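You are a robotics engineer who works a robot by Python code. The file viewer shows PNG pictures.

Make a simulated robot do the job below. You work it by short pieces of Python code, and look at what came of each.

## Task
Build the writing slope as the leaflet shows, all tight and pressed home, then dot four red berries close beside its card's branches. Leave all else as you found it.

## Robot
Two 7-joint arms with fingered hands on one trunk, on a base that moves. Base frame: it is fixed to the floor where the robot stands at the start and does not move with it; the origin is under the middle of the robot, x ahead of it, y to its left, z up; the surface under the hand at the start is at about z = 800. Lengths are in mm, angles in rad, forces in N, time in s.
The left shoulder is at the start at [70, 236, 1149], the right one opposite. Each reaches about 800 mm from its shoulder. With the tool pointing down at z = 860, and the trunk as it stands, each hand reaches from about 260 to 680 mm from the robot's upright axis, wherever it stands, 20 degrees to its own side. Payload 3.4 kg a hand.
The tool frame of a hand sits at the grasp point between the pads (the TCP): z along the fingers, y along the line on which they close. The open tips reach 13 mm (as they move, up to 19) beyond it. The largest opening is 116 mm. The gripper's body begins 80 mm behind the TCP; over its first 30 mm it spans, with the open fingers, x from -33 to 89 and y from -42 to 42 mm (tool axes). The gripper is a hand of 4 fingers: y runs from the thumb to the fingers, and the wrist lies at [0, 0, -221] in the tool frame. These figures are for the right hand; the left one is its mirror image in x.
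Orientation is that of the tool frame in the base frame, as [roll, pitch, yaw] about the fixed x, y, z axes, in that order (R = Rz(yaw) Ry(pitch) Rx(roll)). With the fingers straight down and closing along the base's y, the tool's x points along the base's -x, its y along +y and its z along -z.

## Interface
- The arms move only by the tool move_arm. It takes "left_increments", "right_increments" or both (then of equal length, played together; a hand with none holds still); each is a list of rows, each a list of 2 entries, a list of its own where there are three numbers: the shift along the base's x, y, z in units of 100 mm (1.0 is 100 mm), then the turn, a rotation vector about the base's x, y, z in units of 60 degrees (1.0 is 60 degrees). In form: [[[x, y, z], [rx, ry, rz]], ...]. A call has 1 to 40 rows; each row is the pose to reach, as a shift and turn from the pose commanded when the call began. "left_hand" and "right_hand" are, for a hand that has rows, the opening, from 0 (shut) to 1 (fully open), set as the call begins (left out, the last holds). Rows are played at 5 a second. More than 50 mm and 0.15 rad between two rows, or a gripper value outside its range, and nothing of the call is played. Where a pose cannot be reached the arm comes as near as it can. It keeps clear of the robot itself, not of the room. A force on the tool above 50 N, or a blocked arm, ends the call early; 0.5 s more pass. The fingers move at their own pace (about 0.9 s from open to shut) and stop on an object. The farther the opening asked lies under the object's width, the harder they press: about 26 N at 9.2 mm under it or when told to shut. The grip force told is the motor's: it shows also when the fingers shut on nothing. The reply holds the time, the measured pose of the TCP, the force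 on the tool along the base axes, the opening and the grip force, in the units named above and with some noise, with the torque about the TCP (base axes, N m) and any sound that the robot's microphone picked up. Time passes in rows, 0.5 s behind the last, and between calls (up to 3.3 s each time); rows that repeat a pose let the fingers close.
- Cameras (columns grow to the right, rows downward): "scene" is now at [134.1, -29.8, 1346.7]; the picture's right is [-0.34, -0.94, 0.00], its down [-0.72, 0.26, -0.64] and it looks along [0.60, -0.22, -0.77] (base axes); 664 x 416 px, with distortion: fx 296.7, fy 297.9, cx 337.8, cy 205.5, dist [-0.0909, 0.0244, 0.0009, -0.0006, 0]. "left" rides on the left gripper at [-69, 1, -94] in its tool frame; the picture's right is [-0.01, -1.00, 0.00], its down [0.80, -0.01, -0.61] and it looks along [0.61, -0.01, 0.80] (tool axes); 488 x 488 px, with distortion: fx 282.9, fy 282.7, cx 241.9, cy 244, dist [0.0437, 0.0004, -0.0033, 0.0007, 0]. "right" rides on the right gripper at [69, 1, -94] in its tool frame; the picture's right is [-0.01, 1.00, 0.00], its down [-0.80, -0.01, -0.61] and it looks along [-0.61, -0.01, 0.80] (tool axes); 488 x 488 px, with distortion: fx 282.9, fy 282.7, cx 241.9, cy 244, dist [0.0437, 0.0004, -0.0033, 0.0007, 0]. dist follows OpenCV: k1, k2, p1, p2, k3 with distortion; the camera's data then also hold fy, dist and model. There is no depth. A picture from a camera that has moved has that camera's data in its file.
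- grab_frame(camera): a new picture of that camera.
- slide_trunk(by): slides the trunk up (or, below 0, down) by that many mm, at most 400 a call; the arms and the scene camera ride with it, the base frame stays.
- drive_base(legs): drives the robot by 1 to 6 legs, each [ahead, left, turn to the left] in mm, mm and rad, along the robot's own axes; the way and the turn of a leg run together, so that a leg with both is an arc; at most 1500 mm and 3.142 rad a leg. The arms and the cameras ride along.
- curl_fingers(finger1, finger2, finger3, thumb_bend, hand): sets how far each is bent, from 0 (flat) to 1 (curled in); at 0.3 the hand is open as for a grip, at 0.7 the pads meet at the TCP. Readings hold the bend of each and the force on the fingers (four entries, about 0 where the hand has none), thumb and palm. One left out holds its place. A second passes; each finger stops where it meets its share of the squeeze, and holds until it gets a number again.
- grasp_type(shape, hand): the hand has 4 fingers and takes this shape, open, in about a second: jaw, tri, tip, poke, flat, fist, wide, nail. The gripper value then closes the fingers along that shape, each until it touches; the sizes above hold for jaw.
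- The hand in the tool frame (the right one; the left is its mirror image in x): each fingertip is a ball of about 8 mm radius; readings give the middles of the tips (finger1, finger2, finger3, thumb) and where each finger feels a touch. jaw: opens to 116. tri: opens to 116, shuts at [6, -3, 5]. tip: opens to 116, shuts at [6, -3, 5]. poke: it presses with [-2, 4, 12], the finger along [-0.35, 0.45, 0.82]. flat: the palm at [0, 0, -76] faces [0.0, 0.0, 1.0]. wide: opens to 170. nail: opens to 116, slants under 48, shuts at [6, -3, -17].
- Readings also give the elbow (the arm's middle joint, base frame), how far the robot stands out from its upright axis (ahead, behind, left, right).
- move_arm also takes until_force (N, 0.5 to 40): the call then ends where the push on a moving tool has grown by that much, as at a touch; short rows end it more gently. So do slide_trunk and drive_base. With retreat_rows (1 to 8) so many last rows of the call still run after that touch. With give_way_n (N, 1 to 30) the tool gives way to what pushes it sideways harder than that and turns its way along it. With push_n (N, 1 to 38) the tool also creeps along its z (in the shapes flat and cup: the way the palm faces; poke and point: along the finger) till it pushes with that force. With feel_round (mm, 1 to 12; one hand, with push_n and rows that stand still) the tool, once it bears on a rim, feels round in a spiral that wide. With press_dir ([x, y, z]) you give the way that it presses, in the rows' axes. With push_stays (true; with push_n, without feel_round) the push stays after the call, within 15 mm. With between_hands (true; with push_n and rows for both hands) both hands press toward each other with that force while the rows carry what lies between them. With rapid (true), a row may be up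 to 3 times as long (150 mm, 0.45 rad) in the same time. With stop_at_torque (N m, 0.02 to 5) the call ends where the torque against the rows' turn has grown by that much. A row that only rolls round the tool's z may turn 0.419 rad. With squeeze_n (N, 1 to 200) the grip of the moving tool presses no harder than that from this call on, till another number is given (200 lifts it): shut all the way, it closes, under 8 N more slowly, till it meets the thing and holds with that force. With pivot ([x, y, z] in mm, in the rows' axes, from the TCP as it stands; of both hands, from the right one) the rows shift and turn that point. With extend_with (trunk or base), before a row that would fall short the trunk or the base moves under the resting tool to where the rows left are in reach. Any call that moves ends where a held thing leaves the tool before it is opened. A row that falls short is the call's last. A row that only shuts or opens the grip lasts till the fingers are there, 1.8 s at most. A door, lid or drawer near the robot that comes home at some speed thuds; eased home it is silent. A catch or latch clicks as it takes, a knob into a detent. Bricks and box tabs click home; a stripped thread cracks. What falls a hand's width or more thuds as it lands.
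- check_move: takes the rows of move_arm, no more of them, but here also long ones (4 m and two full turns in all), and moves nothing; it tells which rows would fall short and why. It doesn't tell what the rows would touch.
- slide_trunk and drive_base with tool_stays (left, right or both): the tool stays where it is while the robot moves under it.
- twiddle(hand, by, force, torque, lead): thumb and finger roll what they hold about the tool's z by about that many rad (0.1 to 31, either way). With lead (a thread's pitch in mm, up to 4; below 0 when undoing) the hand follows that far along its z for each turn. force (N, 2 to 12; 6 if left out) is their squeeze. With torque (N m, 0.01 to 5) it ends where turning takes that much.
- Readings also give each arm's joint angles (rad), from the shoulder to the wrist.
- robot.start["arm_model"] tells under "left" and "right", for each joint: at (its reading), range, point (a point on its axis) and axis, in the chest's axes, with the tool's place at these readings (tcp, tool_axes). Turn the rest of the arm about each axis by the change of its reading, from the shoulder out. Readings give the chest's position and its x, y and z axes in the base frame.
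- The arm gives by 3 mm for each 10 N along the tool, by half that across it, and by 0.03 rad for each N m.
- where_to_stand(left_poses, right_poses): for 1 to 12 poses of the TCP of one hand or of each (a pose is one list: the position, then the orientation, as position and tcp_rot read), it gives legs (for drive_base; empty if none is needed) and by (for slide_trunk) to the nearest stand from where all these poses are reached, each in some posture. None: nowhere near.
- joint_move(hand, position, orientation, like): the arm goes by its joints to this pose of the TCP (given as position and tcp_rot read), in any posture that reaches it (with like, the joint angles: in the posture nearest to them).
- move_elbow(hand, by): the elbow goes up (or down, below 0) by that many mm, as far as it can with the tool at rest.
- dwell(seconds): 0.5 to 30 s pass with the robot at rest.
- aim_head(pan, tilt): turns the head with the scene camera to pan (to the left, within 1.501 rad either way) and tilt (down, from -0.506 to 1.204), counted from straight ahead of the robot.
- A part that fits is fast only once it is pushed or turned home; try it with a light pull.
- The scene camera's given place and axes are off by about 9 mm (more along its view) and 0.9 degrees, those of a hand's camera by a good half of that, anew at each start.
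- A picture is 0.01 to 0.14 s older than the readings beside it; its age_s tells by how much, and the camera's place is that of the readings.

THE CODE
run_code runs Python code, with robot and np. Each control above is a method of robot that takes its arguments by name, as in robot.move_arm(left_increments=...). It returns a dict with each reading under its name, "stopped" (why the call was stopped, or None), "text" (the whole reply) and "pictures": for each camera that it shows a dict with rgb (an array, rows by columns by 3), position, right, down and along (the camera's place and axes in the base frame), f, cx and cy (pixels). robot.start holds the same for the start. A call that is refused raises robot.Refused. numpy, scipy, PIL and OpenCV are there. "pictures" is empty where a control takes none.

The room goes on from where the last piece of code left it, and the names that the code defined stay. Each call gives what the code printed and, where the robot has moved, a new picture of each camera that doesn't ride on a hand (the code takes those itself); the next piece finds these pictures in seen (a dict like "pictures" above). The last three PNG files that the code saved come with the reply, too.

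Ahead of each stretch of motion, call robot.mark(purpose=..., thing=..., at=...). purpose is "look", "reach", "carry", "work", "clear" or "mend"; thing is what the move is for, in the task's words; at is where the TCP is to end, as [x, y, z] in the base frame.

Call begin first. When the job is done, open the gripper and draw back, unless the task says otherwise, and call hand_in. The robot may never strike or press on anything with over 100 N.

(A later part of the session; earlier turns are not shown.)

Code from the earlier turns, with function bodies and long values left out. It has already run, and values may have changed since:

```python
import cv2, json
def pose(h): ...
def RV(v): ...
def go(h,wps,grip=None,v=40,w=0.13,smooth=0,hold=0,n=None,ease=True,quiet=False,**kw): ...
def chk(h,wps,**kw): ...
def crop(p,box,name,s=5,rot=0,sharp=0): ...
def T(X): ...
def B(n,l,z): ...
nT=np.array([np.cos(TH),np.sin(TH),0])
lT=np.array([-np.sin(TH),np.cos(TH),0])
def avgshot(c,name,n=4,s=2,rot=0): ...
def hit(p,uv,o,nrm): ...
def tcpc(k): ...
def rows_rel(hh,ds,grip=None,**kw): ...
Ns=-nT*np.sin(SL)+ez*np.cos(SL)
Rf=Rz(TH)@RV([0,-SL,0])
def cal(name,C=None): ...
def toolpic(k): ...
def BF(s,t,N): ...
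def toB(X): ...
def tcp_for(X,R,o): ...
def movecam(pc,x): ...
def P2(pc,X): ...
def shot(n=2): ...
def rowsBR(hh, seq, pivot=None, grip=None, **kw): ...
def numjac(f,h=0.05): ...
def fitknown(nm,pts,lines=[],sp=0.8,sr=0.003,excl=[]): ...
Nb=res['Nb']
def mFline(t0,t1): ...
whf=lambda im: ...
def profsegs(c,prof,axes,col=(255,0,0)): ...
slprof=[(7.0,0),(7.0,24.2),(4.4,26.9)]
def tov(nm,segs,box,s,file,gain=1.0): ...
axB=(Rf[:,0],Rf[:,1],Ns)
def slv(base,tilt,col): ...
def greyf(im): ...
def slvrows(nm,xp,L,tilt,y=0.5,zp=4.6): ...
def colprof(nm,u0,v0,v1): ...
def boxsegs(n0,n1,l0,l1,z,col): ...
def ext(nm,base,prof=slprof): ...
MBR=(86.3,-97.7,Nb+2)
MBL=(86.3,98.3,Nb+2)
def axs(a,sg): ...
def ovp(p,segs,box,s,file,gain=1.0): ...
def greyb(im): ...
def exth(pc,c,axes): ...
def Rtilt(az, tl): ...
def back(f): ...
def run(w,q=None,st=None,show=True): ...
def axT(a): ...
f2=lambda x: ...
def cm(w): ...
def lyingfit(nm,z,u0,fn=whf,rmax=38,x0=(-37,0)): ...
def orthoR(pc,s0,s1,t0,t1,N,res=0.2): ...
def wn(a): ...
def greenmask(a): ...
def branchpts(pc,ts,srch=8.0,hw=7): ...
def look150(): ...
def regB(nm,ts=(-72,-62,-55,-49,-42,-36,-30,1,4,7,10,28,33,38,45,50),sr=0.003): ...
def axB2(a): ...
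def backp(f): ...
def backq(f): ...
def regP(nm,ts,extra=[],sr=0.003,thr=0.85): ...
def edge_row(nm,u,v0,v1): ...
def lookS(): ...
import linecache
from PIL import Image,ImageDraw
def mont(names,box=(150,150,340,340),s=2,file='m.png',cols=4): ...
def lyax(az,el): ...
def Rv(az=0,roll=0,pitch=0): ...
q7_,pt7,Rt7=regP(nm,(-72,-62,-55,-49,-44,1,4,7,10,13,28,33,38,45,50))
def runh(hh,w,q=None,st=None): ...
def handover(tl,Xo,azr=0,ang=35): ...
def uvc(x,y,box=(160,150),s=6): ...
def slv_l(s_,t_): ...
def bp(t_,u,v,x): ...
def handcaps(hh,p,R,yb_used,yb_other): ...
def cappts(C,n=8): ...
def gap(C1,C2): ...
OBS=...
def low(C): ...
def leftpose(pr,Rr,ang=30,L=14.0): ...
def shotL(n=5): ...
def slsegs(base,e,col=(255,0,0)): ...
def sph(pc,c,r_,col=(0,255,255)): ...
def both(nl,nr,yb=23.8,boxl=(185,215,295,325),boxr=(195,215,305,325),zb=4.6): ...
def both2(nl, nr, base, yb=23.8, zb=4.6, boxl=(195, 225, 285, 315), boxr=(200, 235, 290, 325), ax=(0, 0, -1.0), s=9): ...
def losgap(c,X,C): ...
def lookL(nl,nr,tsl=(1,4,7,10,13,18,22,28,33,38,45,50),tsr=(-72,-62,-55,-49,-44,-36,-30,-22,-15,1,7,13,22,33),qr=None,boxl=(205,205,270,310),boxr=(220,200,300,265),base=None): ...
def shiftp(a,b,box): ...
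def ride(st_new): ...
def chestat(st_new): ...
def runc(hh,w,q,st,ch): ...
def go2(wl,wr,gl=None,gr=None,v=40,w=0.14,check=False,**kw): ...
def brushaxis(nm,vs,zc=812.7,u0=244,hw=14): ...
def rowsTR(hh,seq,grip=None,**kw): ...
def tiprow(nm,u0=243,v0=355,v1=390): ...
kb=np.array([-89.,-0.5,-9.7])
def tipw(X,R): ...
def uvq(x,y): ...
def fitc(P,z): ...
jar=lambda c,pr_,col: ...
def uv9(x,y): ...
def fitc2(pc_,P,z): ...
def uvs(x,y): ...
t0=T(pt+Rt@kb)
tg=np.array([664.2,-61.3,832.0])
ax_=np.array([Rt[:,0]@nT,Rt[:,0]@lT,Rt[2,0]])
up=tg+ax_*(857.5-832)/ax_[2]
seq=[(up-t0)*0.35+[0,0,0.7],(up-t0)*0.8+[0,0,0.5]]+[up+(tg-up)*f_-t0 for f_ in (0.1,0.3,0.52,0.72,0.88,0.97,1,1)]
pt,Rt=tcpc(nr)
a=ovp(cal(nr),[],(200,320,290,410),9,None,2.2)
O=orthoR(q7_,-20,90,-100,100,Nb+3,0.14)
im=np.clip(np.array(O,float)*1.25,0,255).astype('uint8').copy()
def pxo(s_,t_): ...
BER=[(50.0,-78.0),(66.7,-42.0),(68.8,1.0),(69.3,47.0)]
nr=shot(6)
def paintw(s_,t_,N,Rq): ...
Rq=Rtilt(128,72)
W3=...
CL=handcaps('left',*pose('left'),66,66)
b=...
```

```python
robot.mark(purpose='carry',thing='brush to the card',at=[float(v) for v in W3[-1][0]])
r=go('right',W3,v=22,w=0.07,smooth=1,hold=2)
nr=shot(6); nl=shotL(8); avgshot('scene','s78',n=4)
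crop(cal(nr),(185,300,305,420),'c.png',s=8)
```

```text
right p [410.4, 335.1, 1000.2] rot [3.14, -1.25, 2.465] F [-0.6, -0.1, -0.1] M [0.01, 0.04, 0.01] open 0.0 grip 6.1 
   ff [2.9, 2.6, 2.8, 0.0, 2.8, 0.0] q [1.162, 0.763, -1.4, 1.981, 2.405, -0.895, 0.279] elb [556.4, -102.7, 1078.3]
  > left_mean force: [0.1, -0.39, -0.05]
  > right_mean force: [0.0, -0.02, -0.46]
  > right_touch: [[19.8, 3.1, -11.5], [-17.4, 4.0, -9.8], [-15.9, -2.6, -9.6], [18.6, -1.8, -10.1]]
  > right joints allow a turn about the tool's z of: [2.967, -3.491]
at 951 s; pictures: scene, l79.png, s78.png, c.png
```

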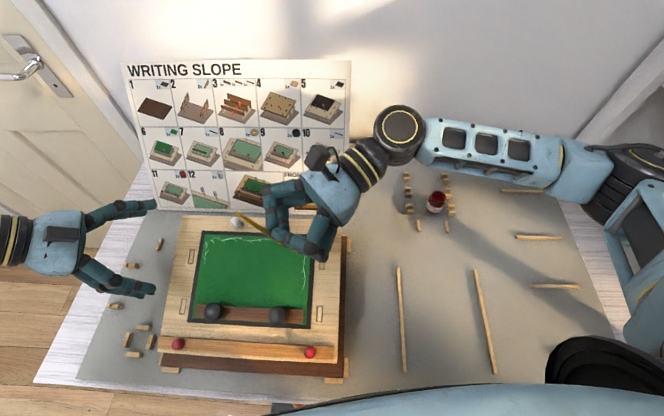

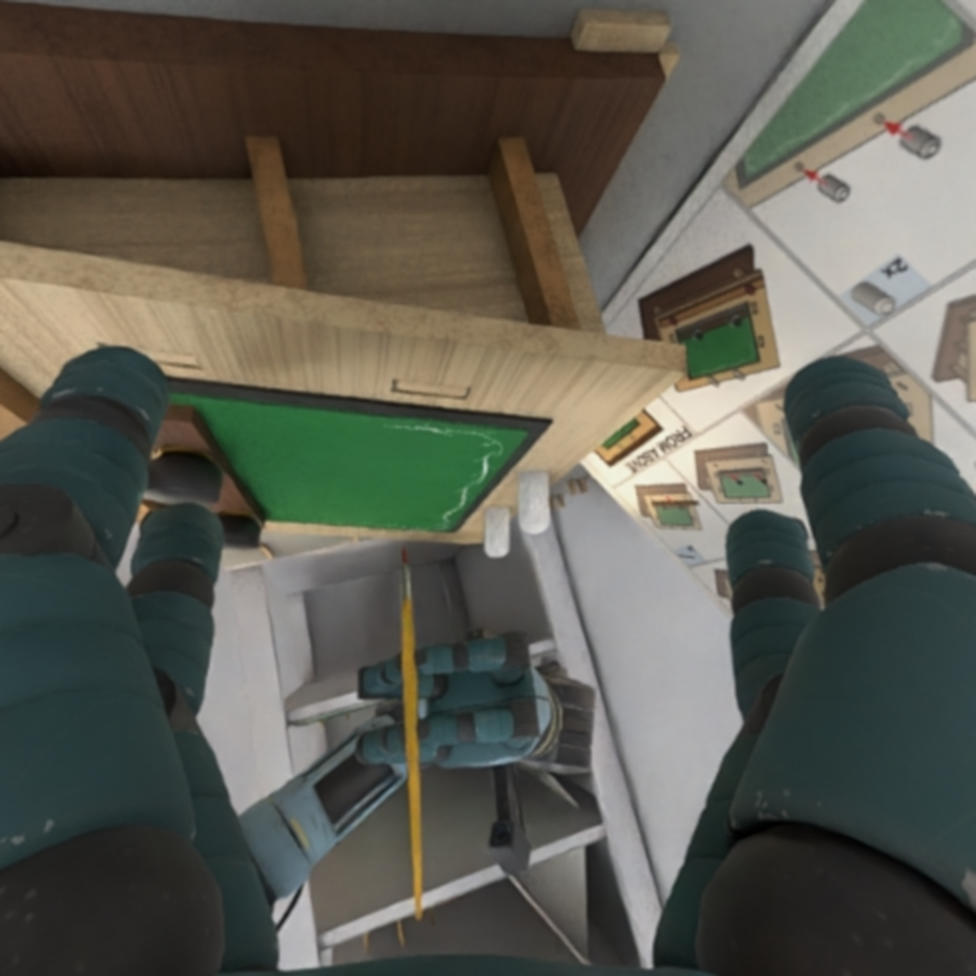

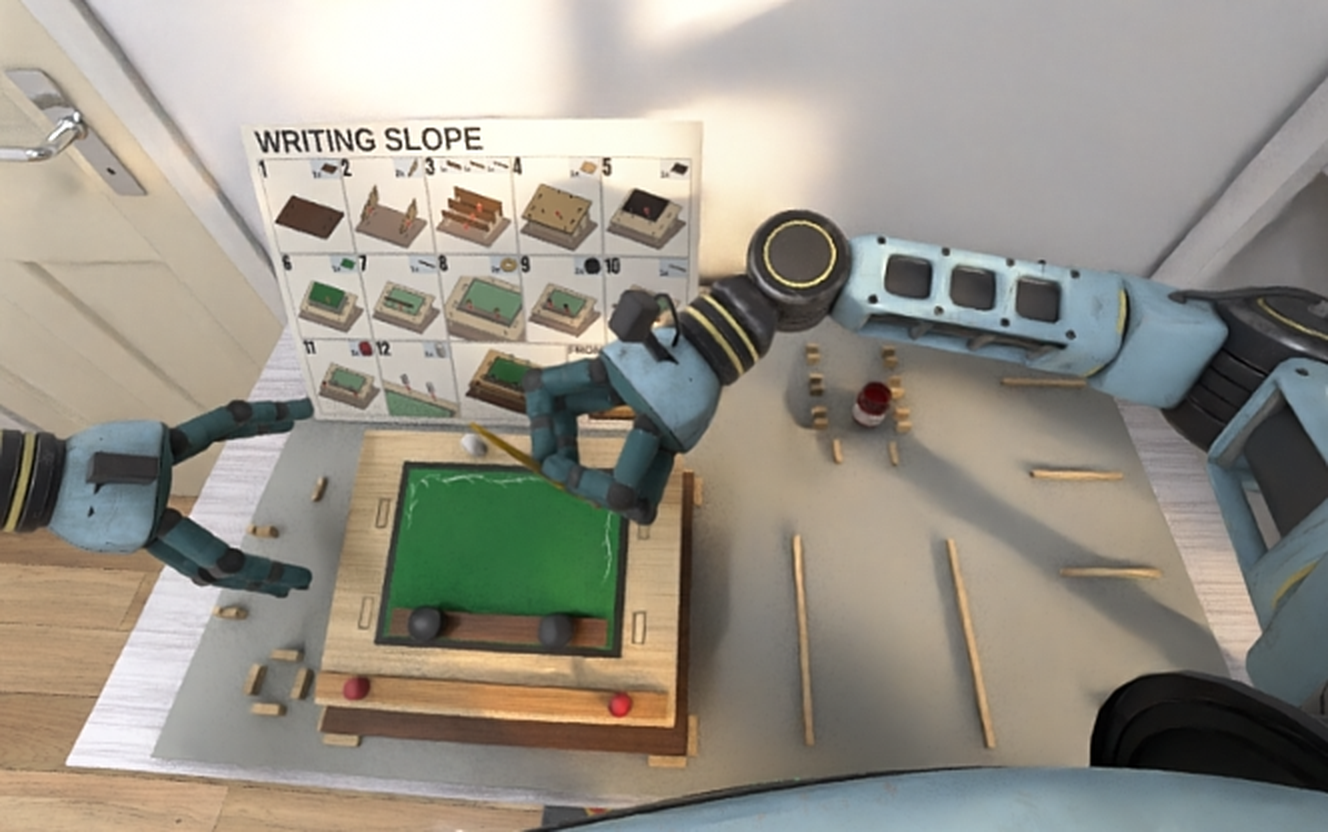

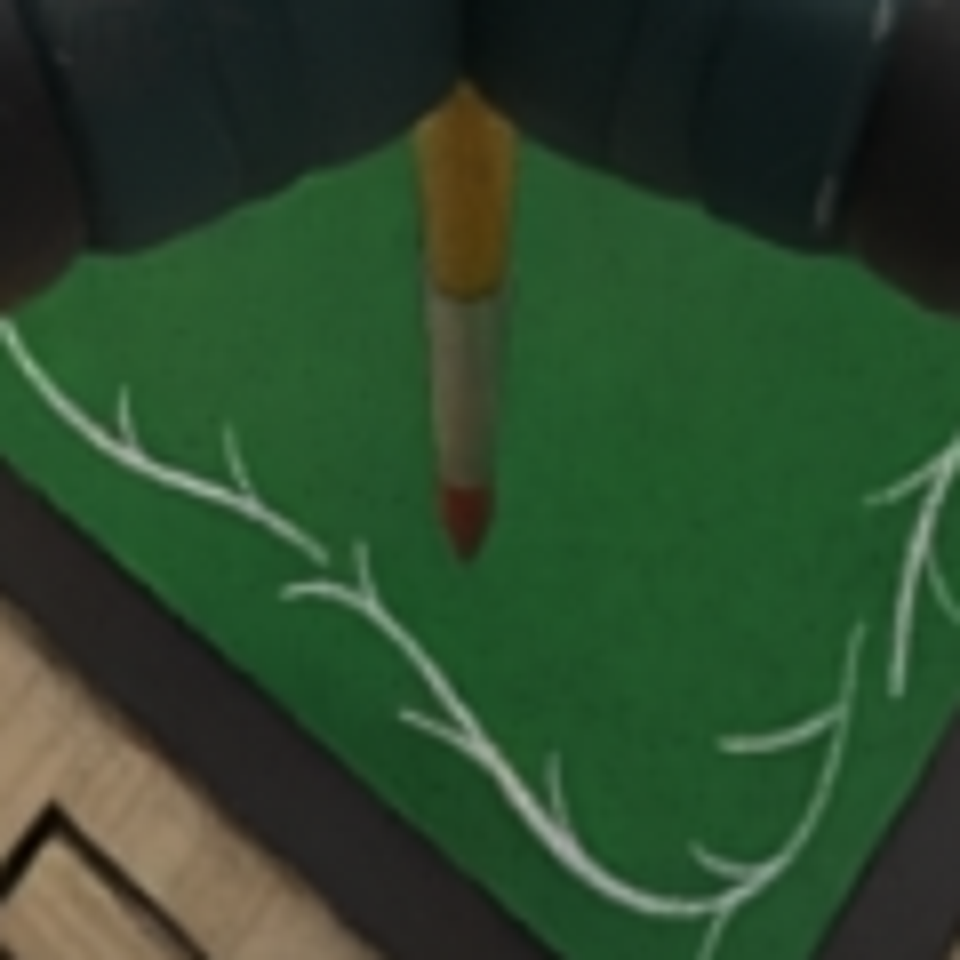

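```python
from scipy import ndimage as ndi
from scipy.optimize import minimize
def whiteness(im):
    im=np.asarray(im,'float32'); w=im[...,[0,2]].mean(2)/(im[...,1]+8)
    return w
def skel(pc,s0,s1,t0,t1,res=0.2,thr=0.1):
    O=np.array(orthoR(pc,s0,s1,t0,t1,Nb+3,res),'float32'); w=cv2.GaussianBlur(whiteness(O),(0,0),1.5); w=w-cv2.medianBlur((w*150).clip(0,255).astype('uint8'),41)/150.
    Hxx=ndi.gaussian_filter(w,2,order=(0,2)); Hyy=ndi.gaussian_filter(w,2,order=(2,0)); Hxy=ndi.gaussian_filter(w,2,order=(1,1))
    ang=0.5*np.arctan2(-2*Hxy,-(Hxx-Hyy)); dx,dy=np.cos(ang),np.sin(ang); yy,xx=np.mgrid[:w.shape[0],:w.shape[1]]
    a=ndi.map_coordinates(w,[yy+dy,xx+dx],order=1); b=ndi.map_coordinates(w,[yy-dy,xx-dx],order=1)
    m=(w>thr)&(w>=a)&(w>=b)&(O[...,1]>O[...,0]+3)&(O[...,1]>40)
    return np.c_[s1-yy[m]*res,t1-xx[m]*res]
SK=np.r_[skel(q7_,62,78.6,-88,60),skel(q7_,-4,62,-88,-73,thr=0.07)]; print(len(SK))
SK3=np.array([BF(a,b,Nb+3) for a,b in SK[::2]])
def regS(nm,sp=6,sr=0.003,pts=None):
    pts=SK3 if pts is None else pts
    p0=cal(nm); im=p0['rgb'].astype('float32'); w=whiteness(im)
    g=((im[...,1]>1.35*im[...,0])&(im[...,1]>1.3*im[...,2])).astype('uint8'); g=cv2.morphologyEx(g,cv2.MORPH_CLOSE,np.ones((7,7),'uint8')); g=cv2.erode(g,np.ones((3,3),'uint8'))
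    w=np.clip(w-cv2.medianBlur((w*150).clip(0,255).astype('uint8'),15)/150.,0,0.5)*g
    y=np.zeros(6)
    for sg in (3,1.5,0.7):
        W=cv2.GaussianBlur(w,(0,0),sg); W=W/W.max()
        uv=P2(movecam(p0,np.r_[y[:3],y[3:]*sr]),pts); ok=(uv.min(1)>4)&(uv.max(1)<483); ok[ok]=g[uv[ok,1].round().astype(int),uv[ok,0].round().astype(int)]>0; P=pts[ok]
        def f(y):
            uv=P2(movecam(p0,np.r_[y[:3],y[3:]*sr]),P); return -ndi.map_coordinates(W,[uv[:,1],uv[:,0]],order=3,prefilter=False).mean()*30+0.02*((y[:3]/sp)**2).sum()+0.05*(y[3:]**2).sum()
        y=minimize(f,y,method='BFGS',options={'eps':1e-3}).x
    yy=np.r_[y[:3],y[3:]*sr]; pc=movecam(p0,yy); pt_,Rt=tcpc(nm); Rm=RV(yy[3:])
    print(nm,len(P),'moved',(Rf.T@yy[:3]).round(1),yy[3:].round(4))
    return pc,pc['position']+Rm@(pt_-p0['position']),Rm@Rt
qR,ptR,RtR=regS(nr)
print('tip by hand',toB(ptR+RtR@kb).round(2),'tip px',P2(toolpic(nr),kb).round(1))
a=ovp(qR,[((255,0,255),[x]) for x in SK3[::6]]+[((0,255,255),[BF(*BER[0],Nb+3)])],(185,300,305,420),7,None,1.3)
crop(cal(nl),(180,200,290,310),'c.png',s=9)
Image.fromarray(a).save('o.png')
```

```text
1844
r202 606 moved [-0.7  1.6  0.8] [-0.    -0.     0.001]
tip by hand [ 50.7  -76.56  18.4 ] tip px [[242.4 371.2]]
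at 951 s; pictures: c.png, o.png
```

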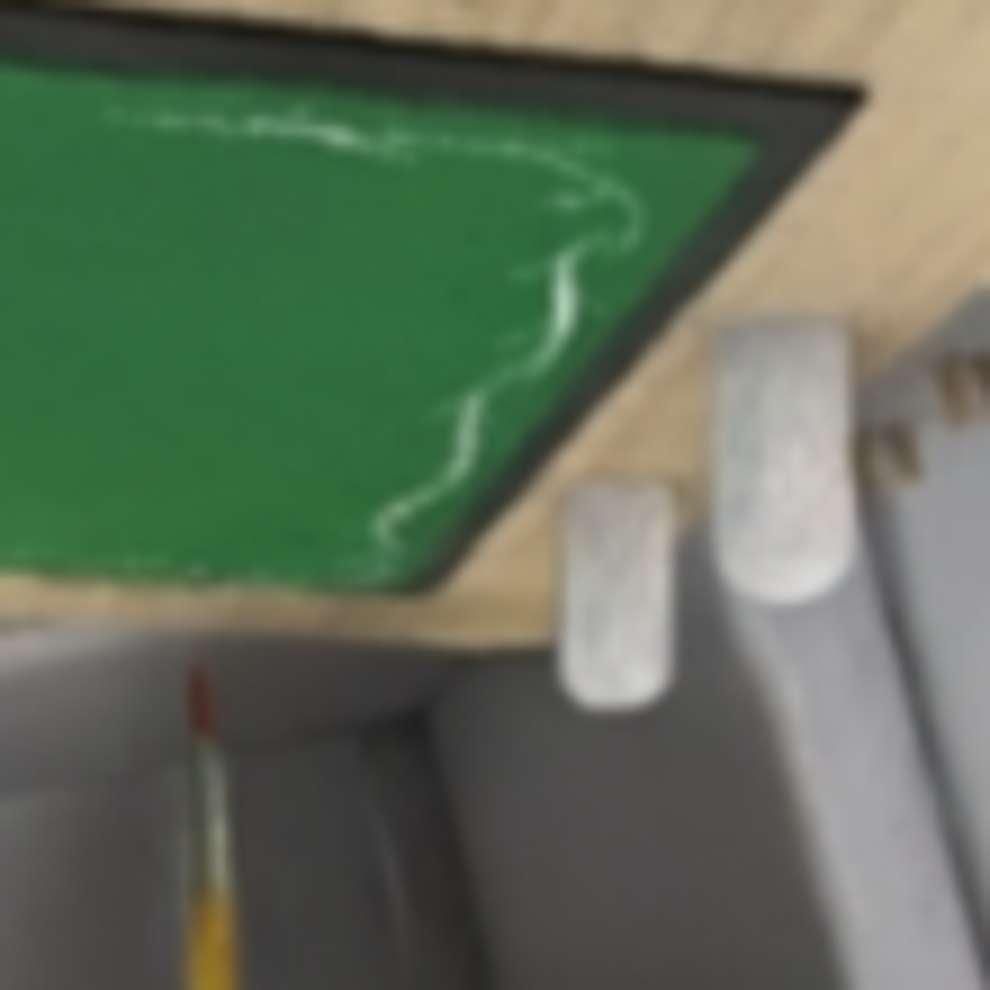

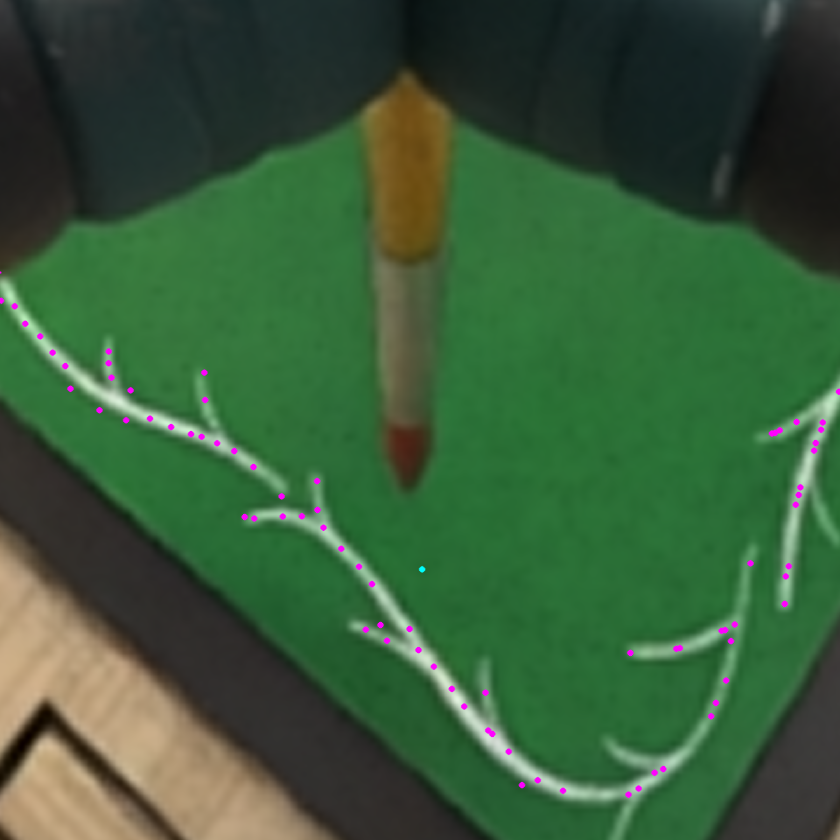

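```python
def uvl(x,y): return (180+(x+0.5)/9-0.5,200+(y+0.5)/9-0.5)
qL,_,_=fitknown(nl,[(uvl(870,91),MBL),(uvl(436,592),MBR),(uvl(762,140),(80.2,92,Nb+3))],sp=2.5,sr=0.003)
def ray(pc,uv):
    X=hit(pc,uv,pc['position']+pc['along']*100,pc['along']); d=X-pc['position']; return pc['position'],d/np.linalg.norm(d)
def tri2(a,b):
    (p1,d1),(p2,d2)=a,b; t_=np.linalg.lstsq(np.c_[d1,-d2],p2-p1,rcond=None)[0]; return p1+d1*t_[0],np.linalg.norm(p1+d1*t_[0]-p2-d2*t_[1])
for nm_,ul,ur in (('tip',uvl(199,662),(242.9,370.2)),('bristle root',uvl(205,735),(242.9,359.6)),('ferrule top',uvl(212,893),(242.9,335.6))):
    X,e=tri2(ray(qR,ur),ray(qL,ul)); print(nm_,toB(X).round(2),'miss',round(e,2),'in tool',(RtR.T@(X-ptR)).round(2))
sg=[((255,0,255),[x]) for x in SK3[::10]]+profsegs(BF(99.35,-34.5,Nb),slprof,axB,(0,255,255))+profsegs(BF(99.4,34.5,Nb),slprof,axB,(0,255,255))+[((0,255,255),[BF(*BER[0],Nb+3)])]
ovp(qL,sg,(180,200,290,310),9,'o.png',1.2);
```

```text
l79 moved [ 0.7 -0.7  1.3] [-0.    -0.001 -0.001] res [-0.4  0.7 -0.1  0.   0.7 -1. ] []
Traceback (most recent call last):
  File "code29", line 6, in hit
    d=ray(p,uv)[0];return p['position']+d*((o-p['position'])@nrm/(d@nrm))
      ~~~^^^^^^
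  File "code420", line 4, in ray
    X=hit(pc,uv,pc['position']+pc['along']*100,pc['along']); d=X-pc['position']; return pc['position'],d/np.linalg.norm(d)
  File "code29", line 6, in hit
    d=ray(p,uv)[0];return p['position']+d*((o-p['position'])@nrm/(d@nrm))
      ~~~^^^^^^
  File "code420", line 4, in ray
    X=hit(pc,uv,pc['position']+pc['along']*100,pc['along']); d=X-pc['position']; return pc['position'],d/np.linalg.norm(d)
RecursionError: maximum recursion depth exceeded
at 951 s; pictures: none, as the robot has not moved
```

```python
import ast
defs={}
for k in sorted([k for k in linecache.cache if k.startswith('code')],key=lambda k:int(k[4:])):
    src=''.join(linecache.getlines(k))
    try: tr_=ast.parse(src)
    except Exception: continue
    for nd in tr_.body:
        if isinstance(nd,ast.FunctionDef): defs.setdefault(nd.name,[]).append((k,ast.get_source_segment(src,nd)))
print([(n_,[x[0] for x in v]) for n_,v in defs.items() if len(v)>1 and int(v[-1][0][4:])>362])
print(defs['ray'][-2]); exec(defs['ray'][-2][1])
def rayp(pc,uv): d=ray(pc,uv)[0]; return pc['position'],d/np.linalg.norm(d)
for nm_,ul,ur in (('tip',uvl(199,662),(242.9,370.2)),('bristle root',uvl(205,735),(242.9,359.6)),('ferrule top',uvl(212,893),(242.9,335.6))):
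    X,e=tri2(rayp(qR,ur),rayp(qL,ul)); print(nm_,toB(X).round(2),'miss',round(e,2),'in tool',(RtR.T@(X-ptR)).round(2))
sg=[((255,0,255),[x]) for x in SK3[::10]]+profsegs(BF(99.35,-34.5,Nb),slprof,axB,(0,255,255))+profsegs(BF(99.4,34.5,Nb),slprof,axB,(0,255,255))+[((0,255,255),[BF(*BER[0],Nb+3)])]
ovp(qL,sg,(180,200,290,310),9,'o.png',1.2);
```

```text
[('ray', ['code3', 'code420']), ('bp', ['code3', 'code381']), ('go2', ['code62', 'code402']), ('tipw', ['code401', 'code410'])]
('code3', "def ray(p,uv):\n    uv=np.array(uv,float).reshape(-1,1,2)\n    n=cv2.undistortPointsIter(uv,Kmat(p),np.array(p['dist'],float),None,None,(cv2.TERM_CRITERIA_COUNT|cv2.TERM_CRITERIA_EPS,50,1e-9)).reshape(-1,2)\n    d=np.c_[n,np.ones(len(n))]@Rcam(p).T\n    return d/np.linalg.norm(d,axis=1,keepdims=True)")
tip [ 51.14 -76.17  19.81] miss 1.33 in tool [-87.52  -0.22  -9.91]
bristle root [ 51.93 -73.53  30.39] miss 0.95 in tool [-76.58  -0.15 -10.07]
ferrule top [ 53.72 -68.42  51.88] miss 1.13 in tool [-54.43  -0.02 -10.7 ]
at 951 s; pictures: o.png
```

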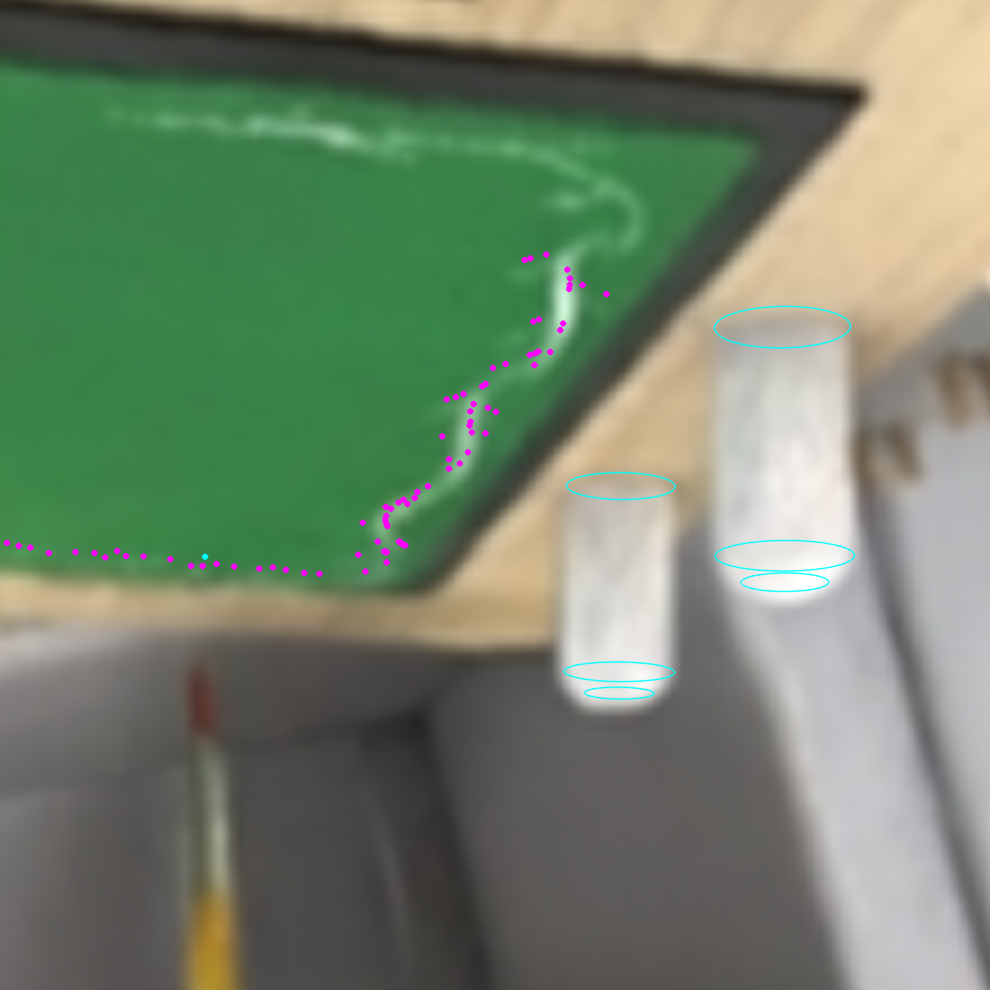

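```python
kb=np.array([-88.7,-0.25,-9.4]); Nc=Nb+3
def lookT(target=None,n=5,box=(203,335,283,405),s=10):
    nr=shot(n); nl=shotL(n); q,pt,Rt=regS(nr); tip=toB(pt+Rt@kb)
    print('tip',tip.round(2),'above card',round(tip[2]-Nc,2))
    sg=[] if target is None else [((0,255,255),[BF(target[0]+0.7*np.cos(a),target[1]+0.7*np.sin(a),Nc) for a in np.linspace(0,6.3,16)])]
    a=ovp(q,sg,box,s,None,1.5)
    ql=dict(qL); ql['rgb']=cal(nl)['rgb']; u=P2(ql,pt+Rt@kb)[0]; x0,y0=int(u[0])-18,int(u[1])-14
    b=ovp(ql,[],(x0,y0,x0+35,y0+35),20,None,1.3)
    H=max(a.shape[0],b.shape[0]); pad=lambda x:np.vstack([x,np.zeros((H-x.shape[0],x.shape[1],3),x.dtype)])
    Image.fromarray(np.hstack([pad(a),pad(b)])).save('o.png'); return tip,q,nr
tip=toB(ptR+RtR@kb); D=np.array([BER[0][0]-tip[0],BER[0][1]-tip[1],Nc+2.3-tip[2]]); print(D.round(2))
robot.mark(purpose='work',thing='first red berry',at=[float(v) for v in tcp_for(BF(*BER[0],Nc),RtR,kb)])
r=rowsBR('right',[tuple(D*np.array([min(1,1.6*f_),min(1,1.6*f_),f_])) for f_ in (0.1,0.3,0.53,0.74,0.9,1,1)],pivot=kb)
tip,q,nr=lookT(BER[0])
```

```text
[ -0.72  -1.89 -11.36]
t 952 yaw 77 q7 0.251 at [ 49.8 -78.5   6.4] F [ 0.  -0.2  0.6] Mk [ 0.044 -0.022 -0.014] ff [2.8, 2.7, 2.8, 0.0, 2.7, 0.1] open 0.0 None
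r203 560 moved [0.2 1.5 0.8] [-0. -0.  0.]
tip [ 50.08 -78.38   7.94] above card 3.01
at 952 s; pictures: scene, r203.png, l80.png, o.png
```

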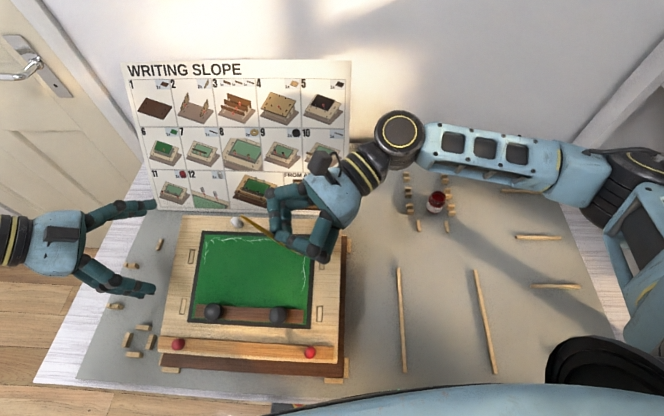

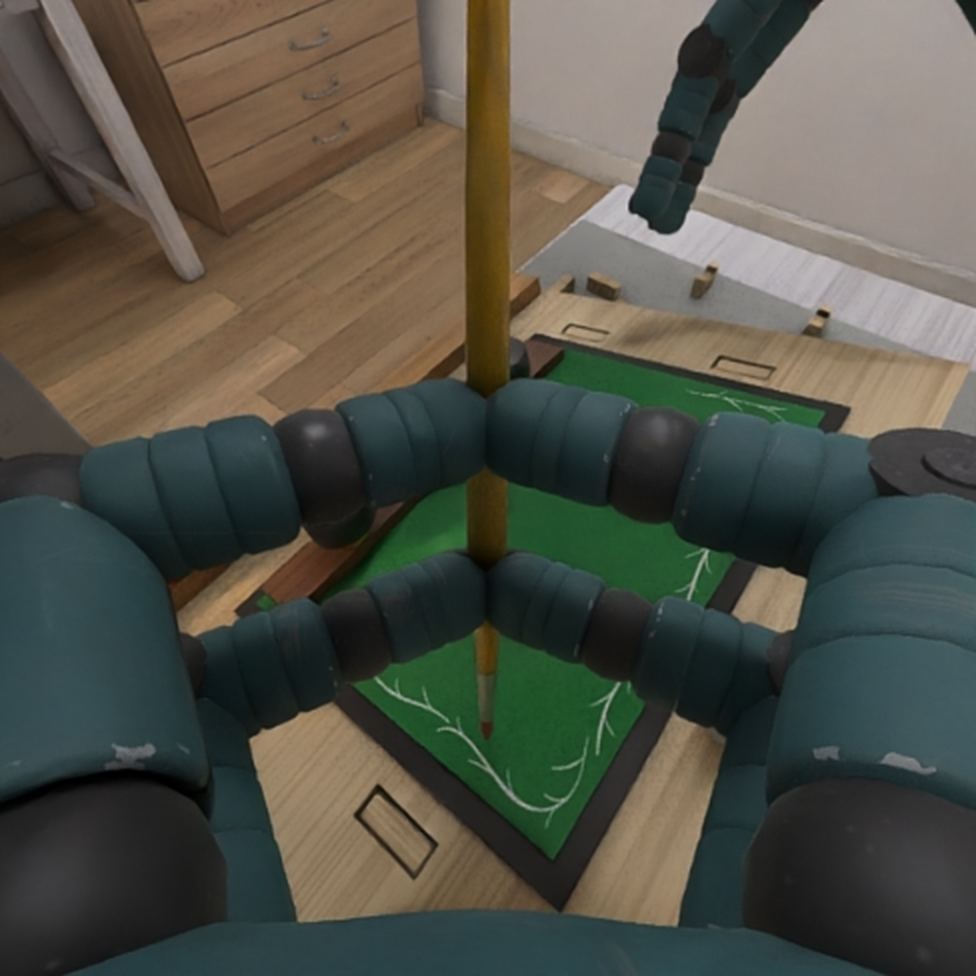

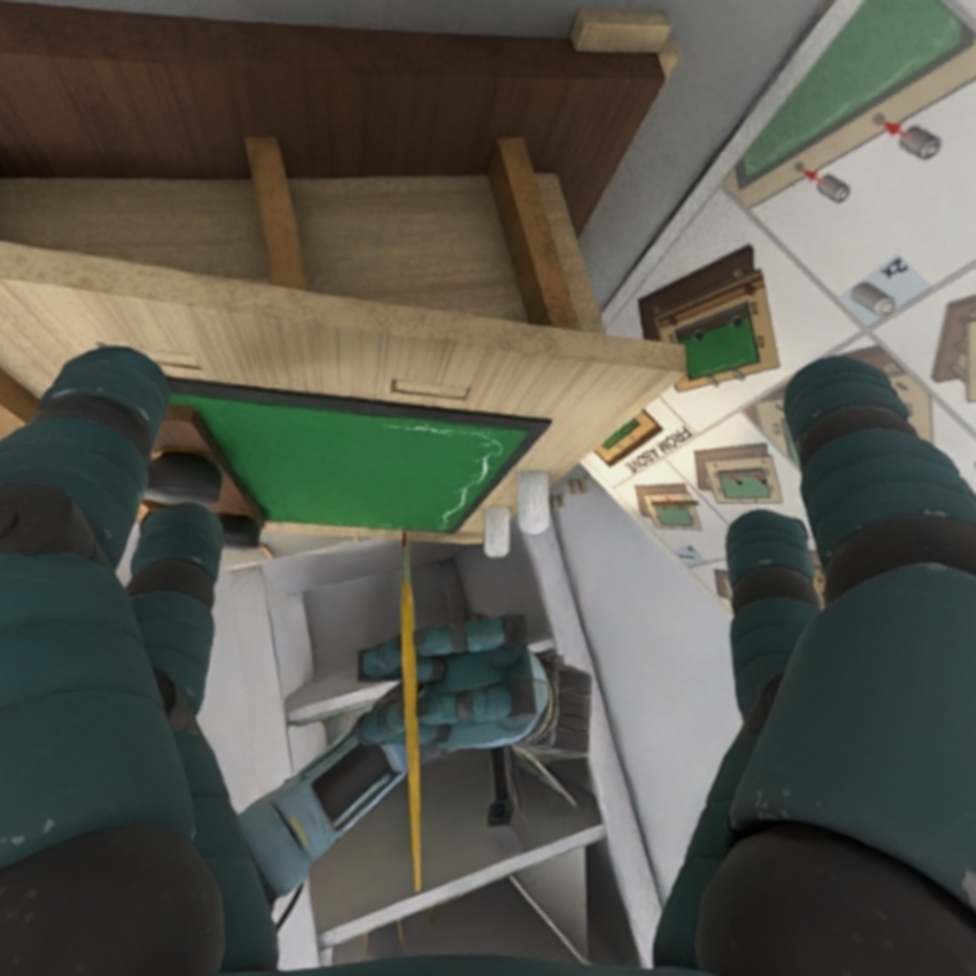

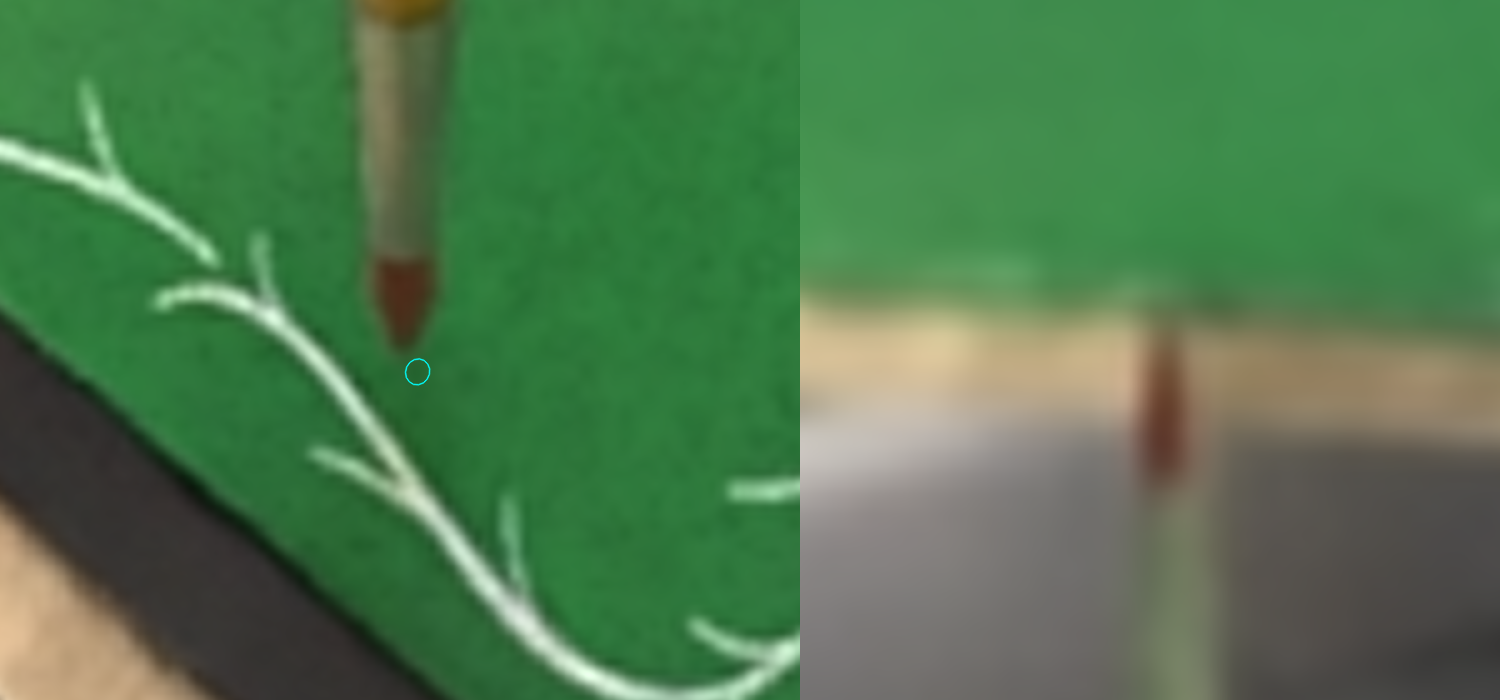

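```python
def dab(tip,target,depth=1.2,lift=7):
    D=np.array([target[0]-tip[0],target[1]-tip[1],Nc-depth-tip[2]]); n=max(3,int(np.ceil(-D[2]/1.2)))
    seq=[(D[0],D[1],D[2]*(i+1)/n) for i in range(n)]+[tuple(D)]*2+[(D[0],D[1],D[2]+x) for x in (1.5,4,lift,lift)]
    return rowsBR('right',seq,pivot=kb)
r=dab(tip,BER[0],1.2)
tip,q,nr=lookT(BER[0])
```

```text
t 955 yaw 77 q7 0.26 at [ 50.5 -78.7   9.1] F [ 0.8  0.1 -0.6] Mk [-0.033  0.101 -0.001] ff [2.2, 3.0, 3.0, 0.1, 2.1, 0.0] open 0.0 None
r204 563 moved [-0.1  2.3  1.1] [-0.     0.     0.001]
tip [ 49.94 -77.63   9.57] above card 4.64
at 955 s; pictures: scene, r204.png, l81.png, o.png
```

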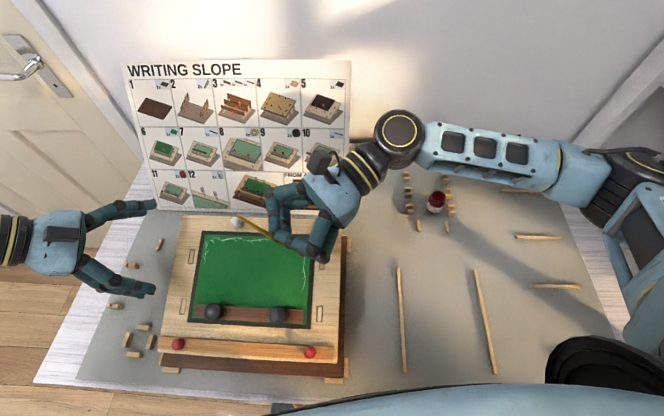

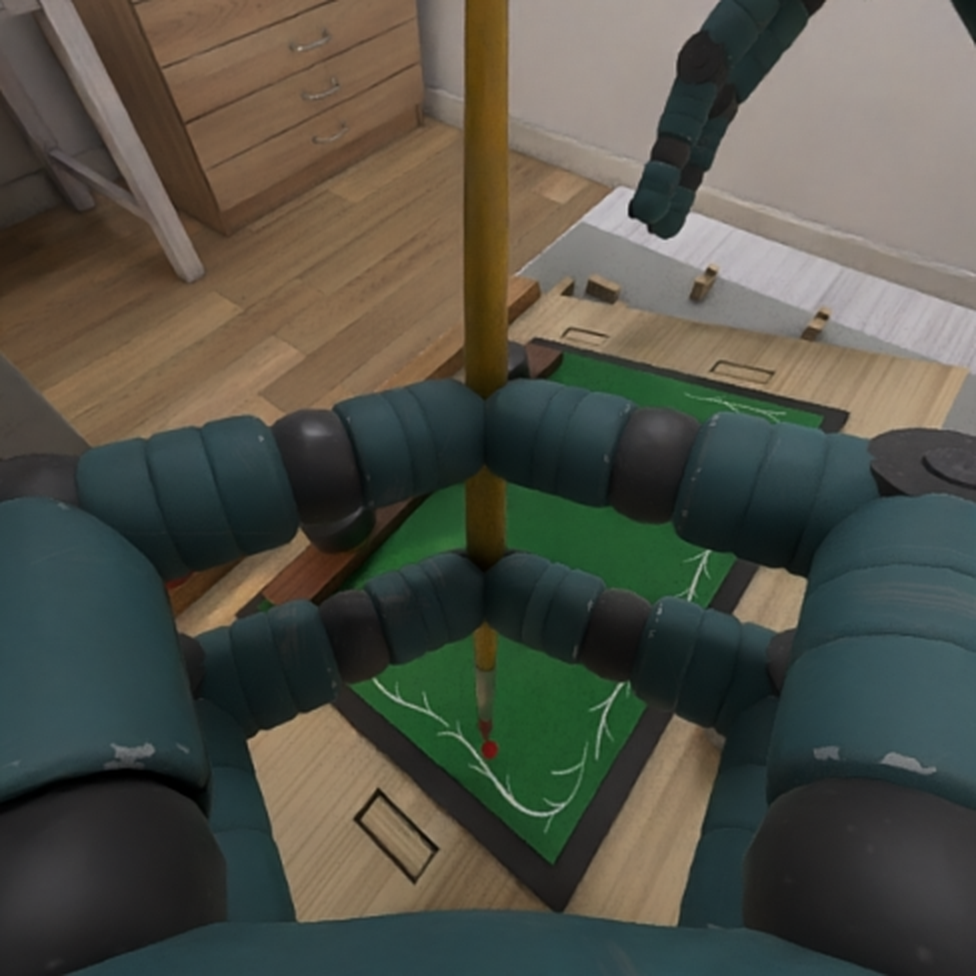

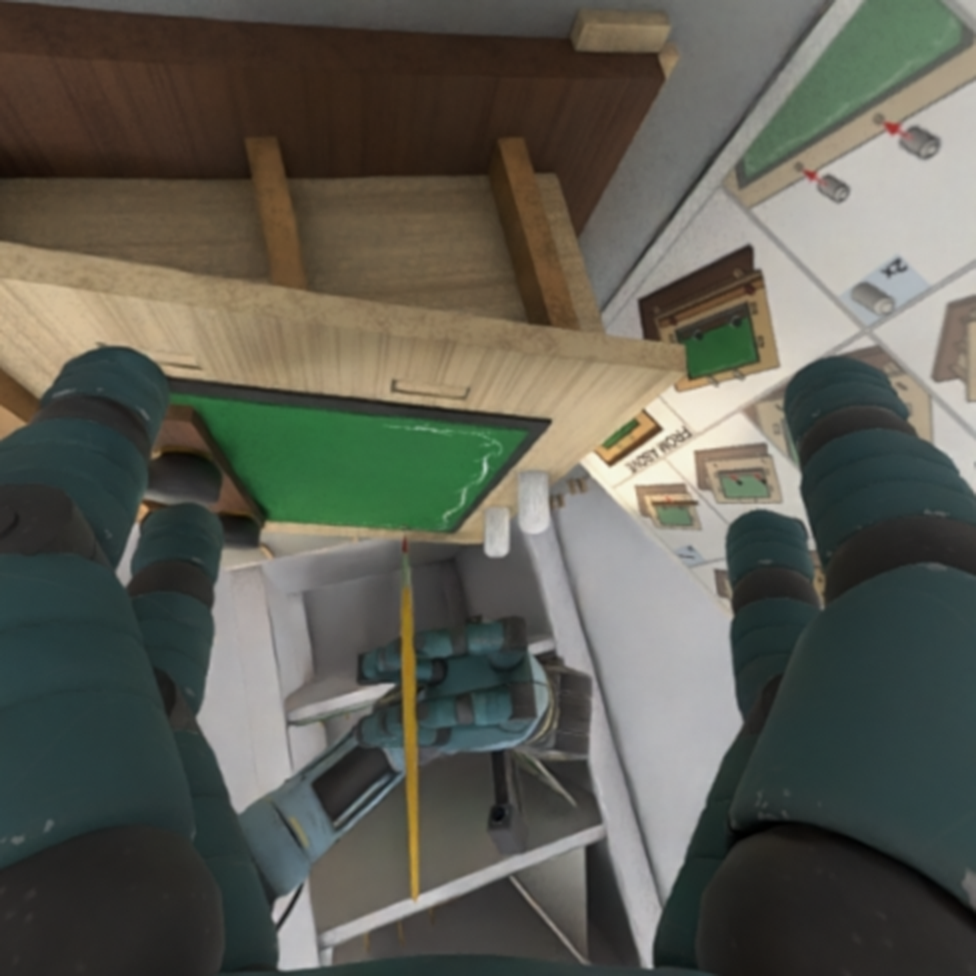

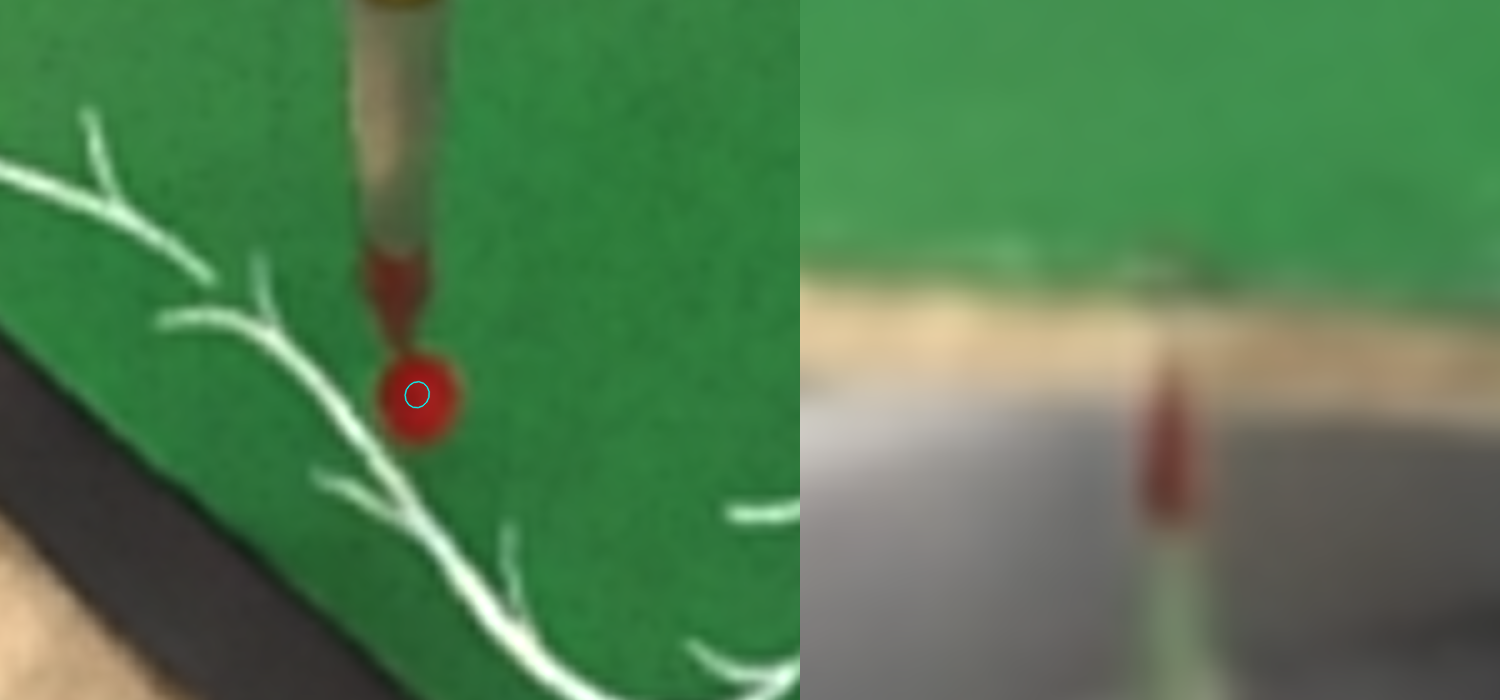

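```python
def ferrow(nm):
    im=cal(nm)['rgb'][328:345,240:246].mean(1); y=(im[:,0]-im[:,2])/(im.sum(1)+1); hi,lo=y[:3].mean(),y[-3:].mean(); return 328-0.5+np.clip((y-lo)/(hi-lo),0,1).sum()
print([(n_,round(ferrow(n_),2)) for n_ in ('r202','r203','r204')])
F0=ferrow('r203')
def updkb(nm):
    global kb
    kb=np.array([-88.7+(F0-ferrow(nm))/1.19,-0.35,-9.4]); print('kb',kb.round(2))
updkb('r204')
BER=[(50.0,-78.0),(66.3,-42.0),(68.4,1.0),(68.9,47.0)]
for b in BER: print(b,np.sort(np.linalg.norm(SK-np.array(b),axis=1))[:3].round(1))
def hop(target,nm_,Nh=3.2):
    q,pt,Rt=regS(nm_); tip=toB(pt+Rt@kb)
    D=np.array([target[0]-tip[0],target[1]-tip[1],Nc+Nh-tip[2]])
    seq=[(D[0]*a,D[1]*a,D[2]*a+hgt) for a,hgt in ((0.03,2.5),(0.16,5),(0.38,6.5),(0.62,6.5),(0.83,5.5),(0.96,3.5),(1,1.3),(1,0),(1,0))]
    return rowsBR('right',seq,pivot=kb)
robot.mark(purpose='work',thing='second red berry',at=[float(v) for v in tcp_for(BF(*BER[1],Nc),RtR,kb)])
r=hop(BER[1],'r204')
tip,q,nr=lookT(BER[1]); print(ferrow(nr))
```

```text
[('r202', np.float64(335.93)), ('r203', np.float64(336.17)), ('r204', np.float64(334.12))]
kb [-86.98  -0.35  -9.4 ]
(50.0, -78.0) [3.8 3.8 3.8]
(66.3, -42.0) [3.7 4.5 4.5]
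(68.4, 1.0) [3.7 4.5 4.5]
(68.9, 47.0) [3.9 4.4 5. ]
r204 563 moved [-0.1  2.3  1.1] [-0.     0.     0.001]
t 958 yaw 77 q7 0.269 at [ 66.5 -43.4   7.5] F [-0.1  0.2  0.7] Mk [-0.027 -0.007  0.032] ff [2.0, 2.9, 3.1, 0.1, 1.7, 0.1] open 0.0 None
r205 706 moved [1.4 0.8 1.2] [-0.    -0.     0.001]
tip [ 66.45 -42.73   9.14] above card 4.2
334.8170331920984
at 957 s; pictures: scene, r205.png, l82.png, o.png
```

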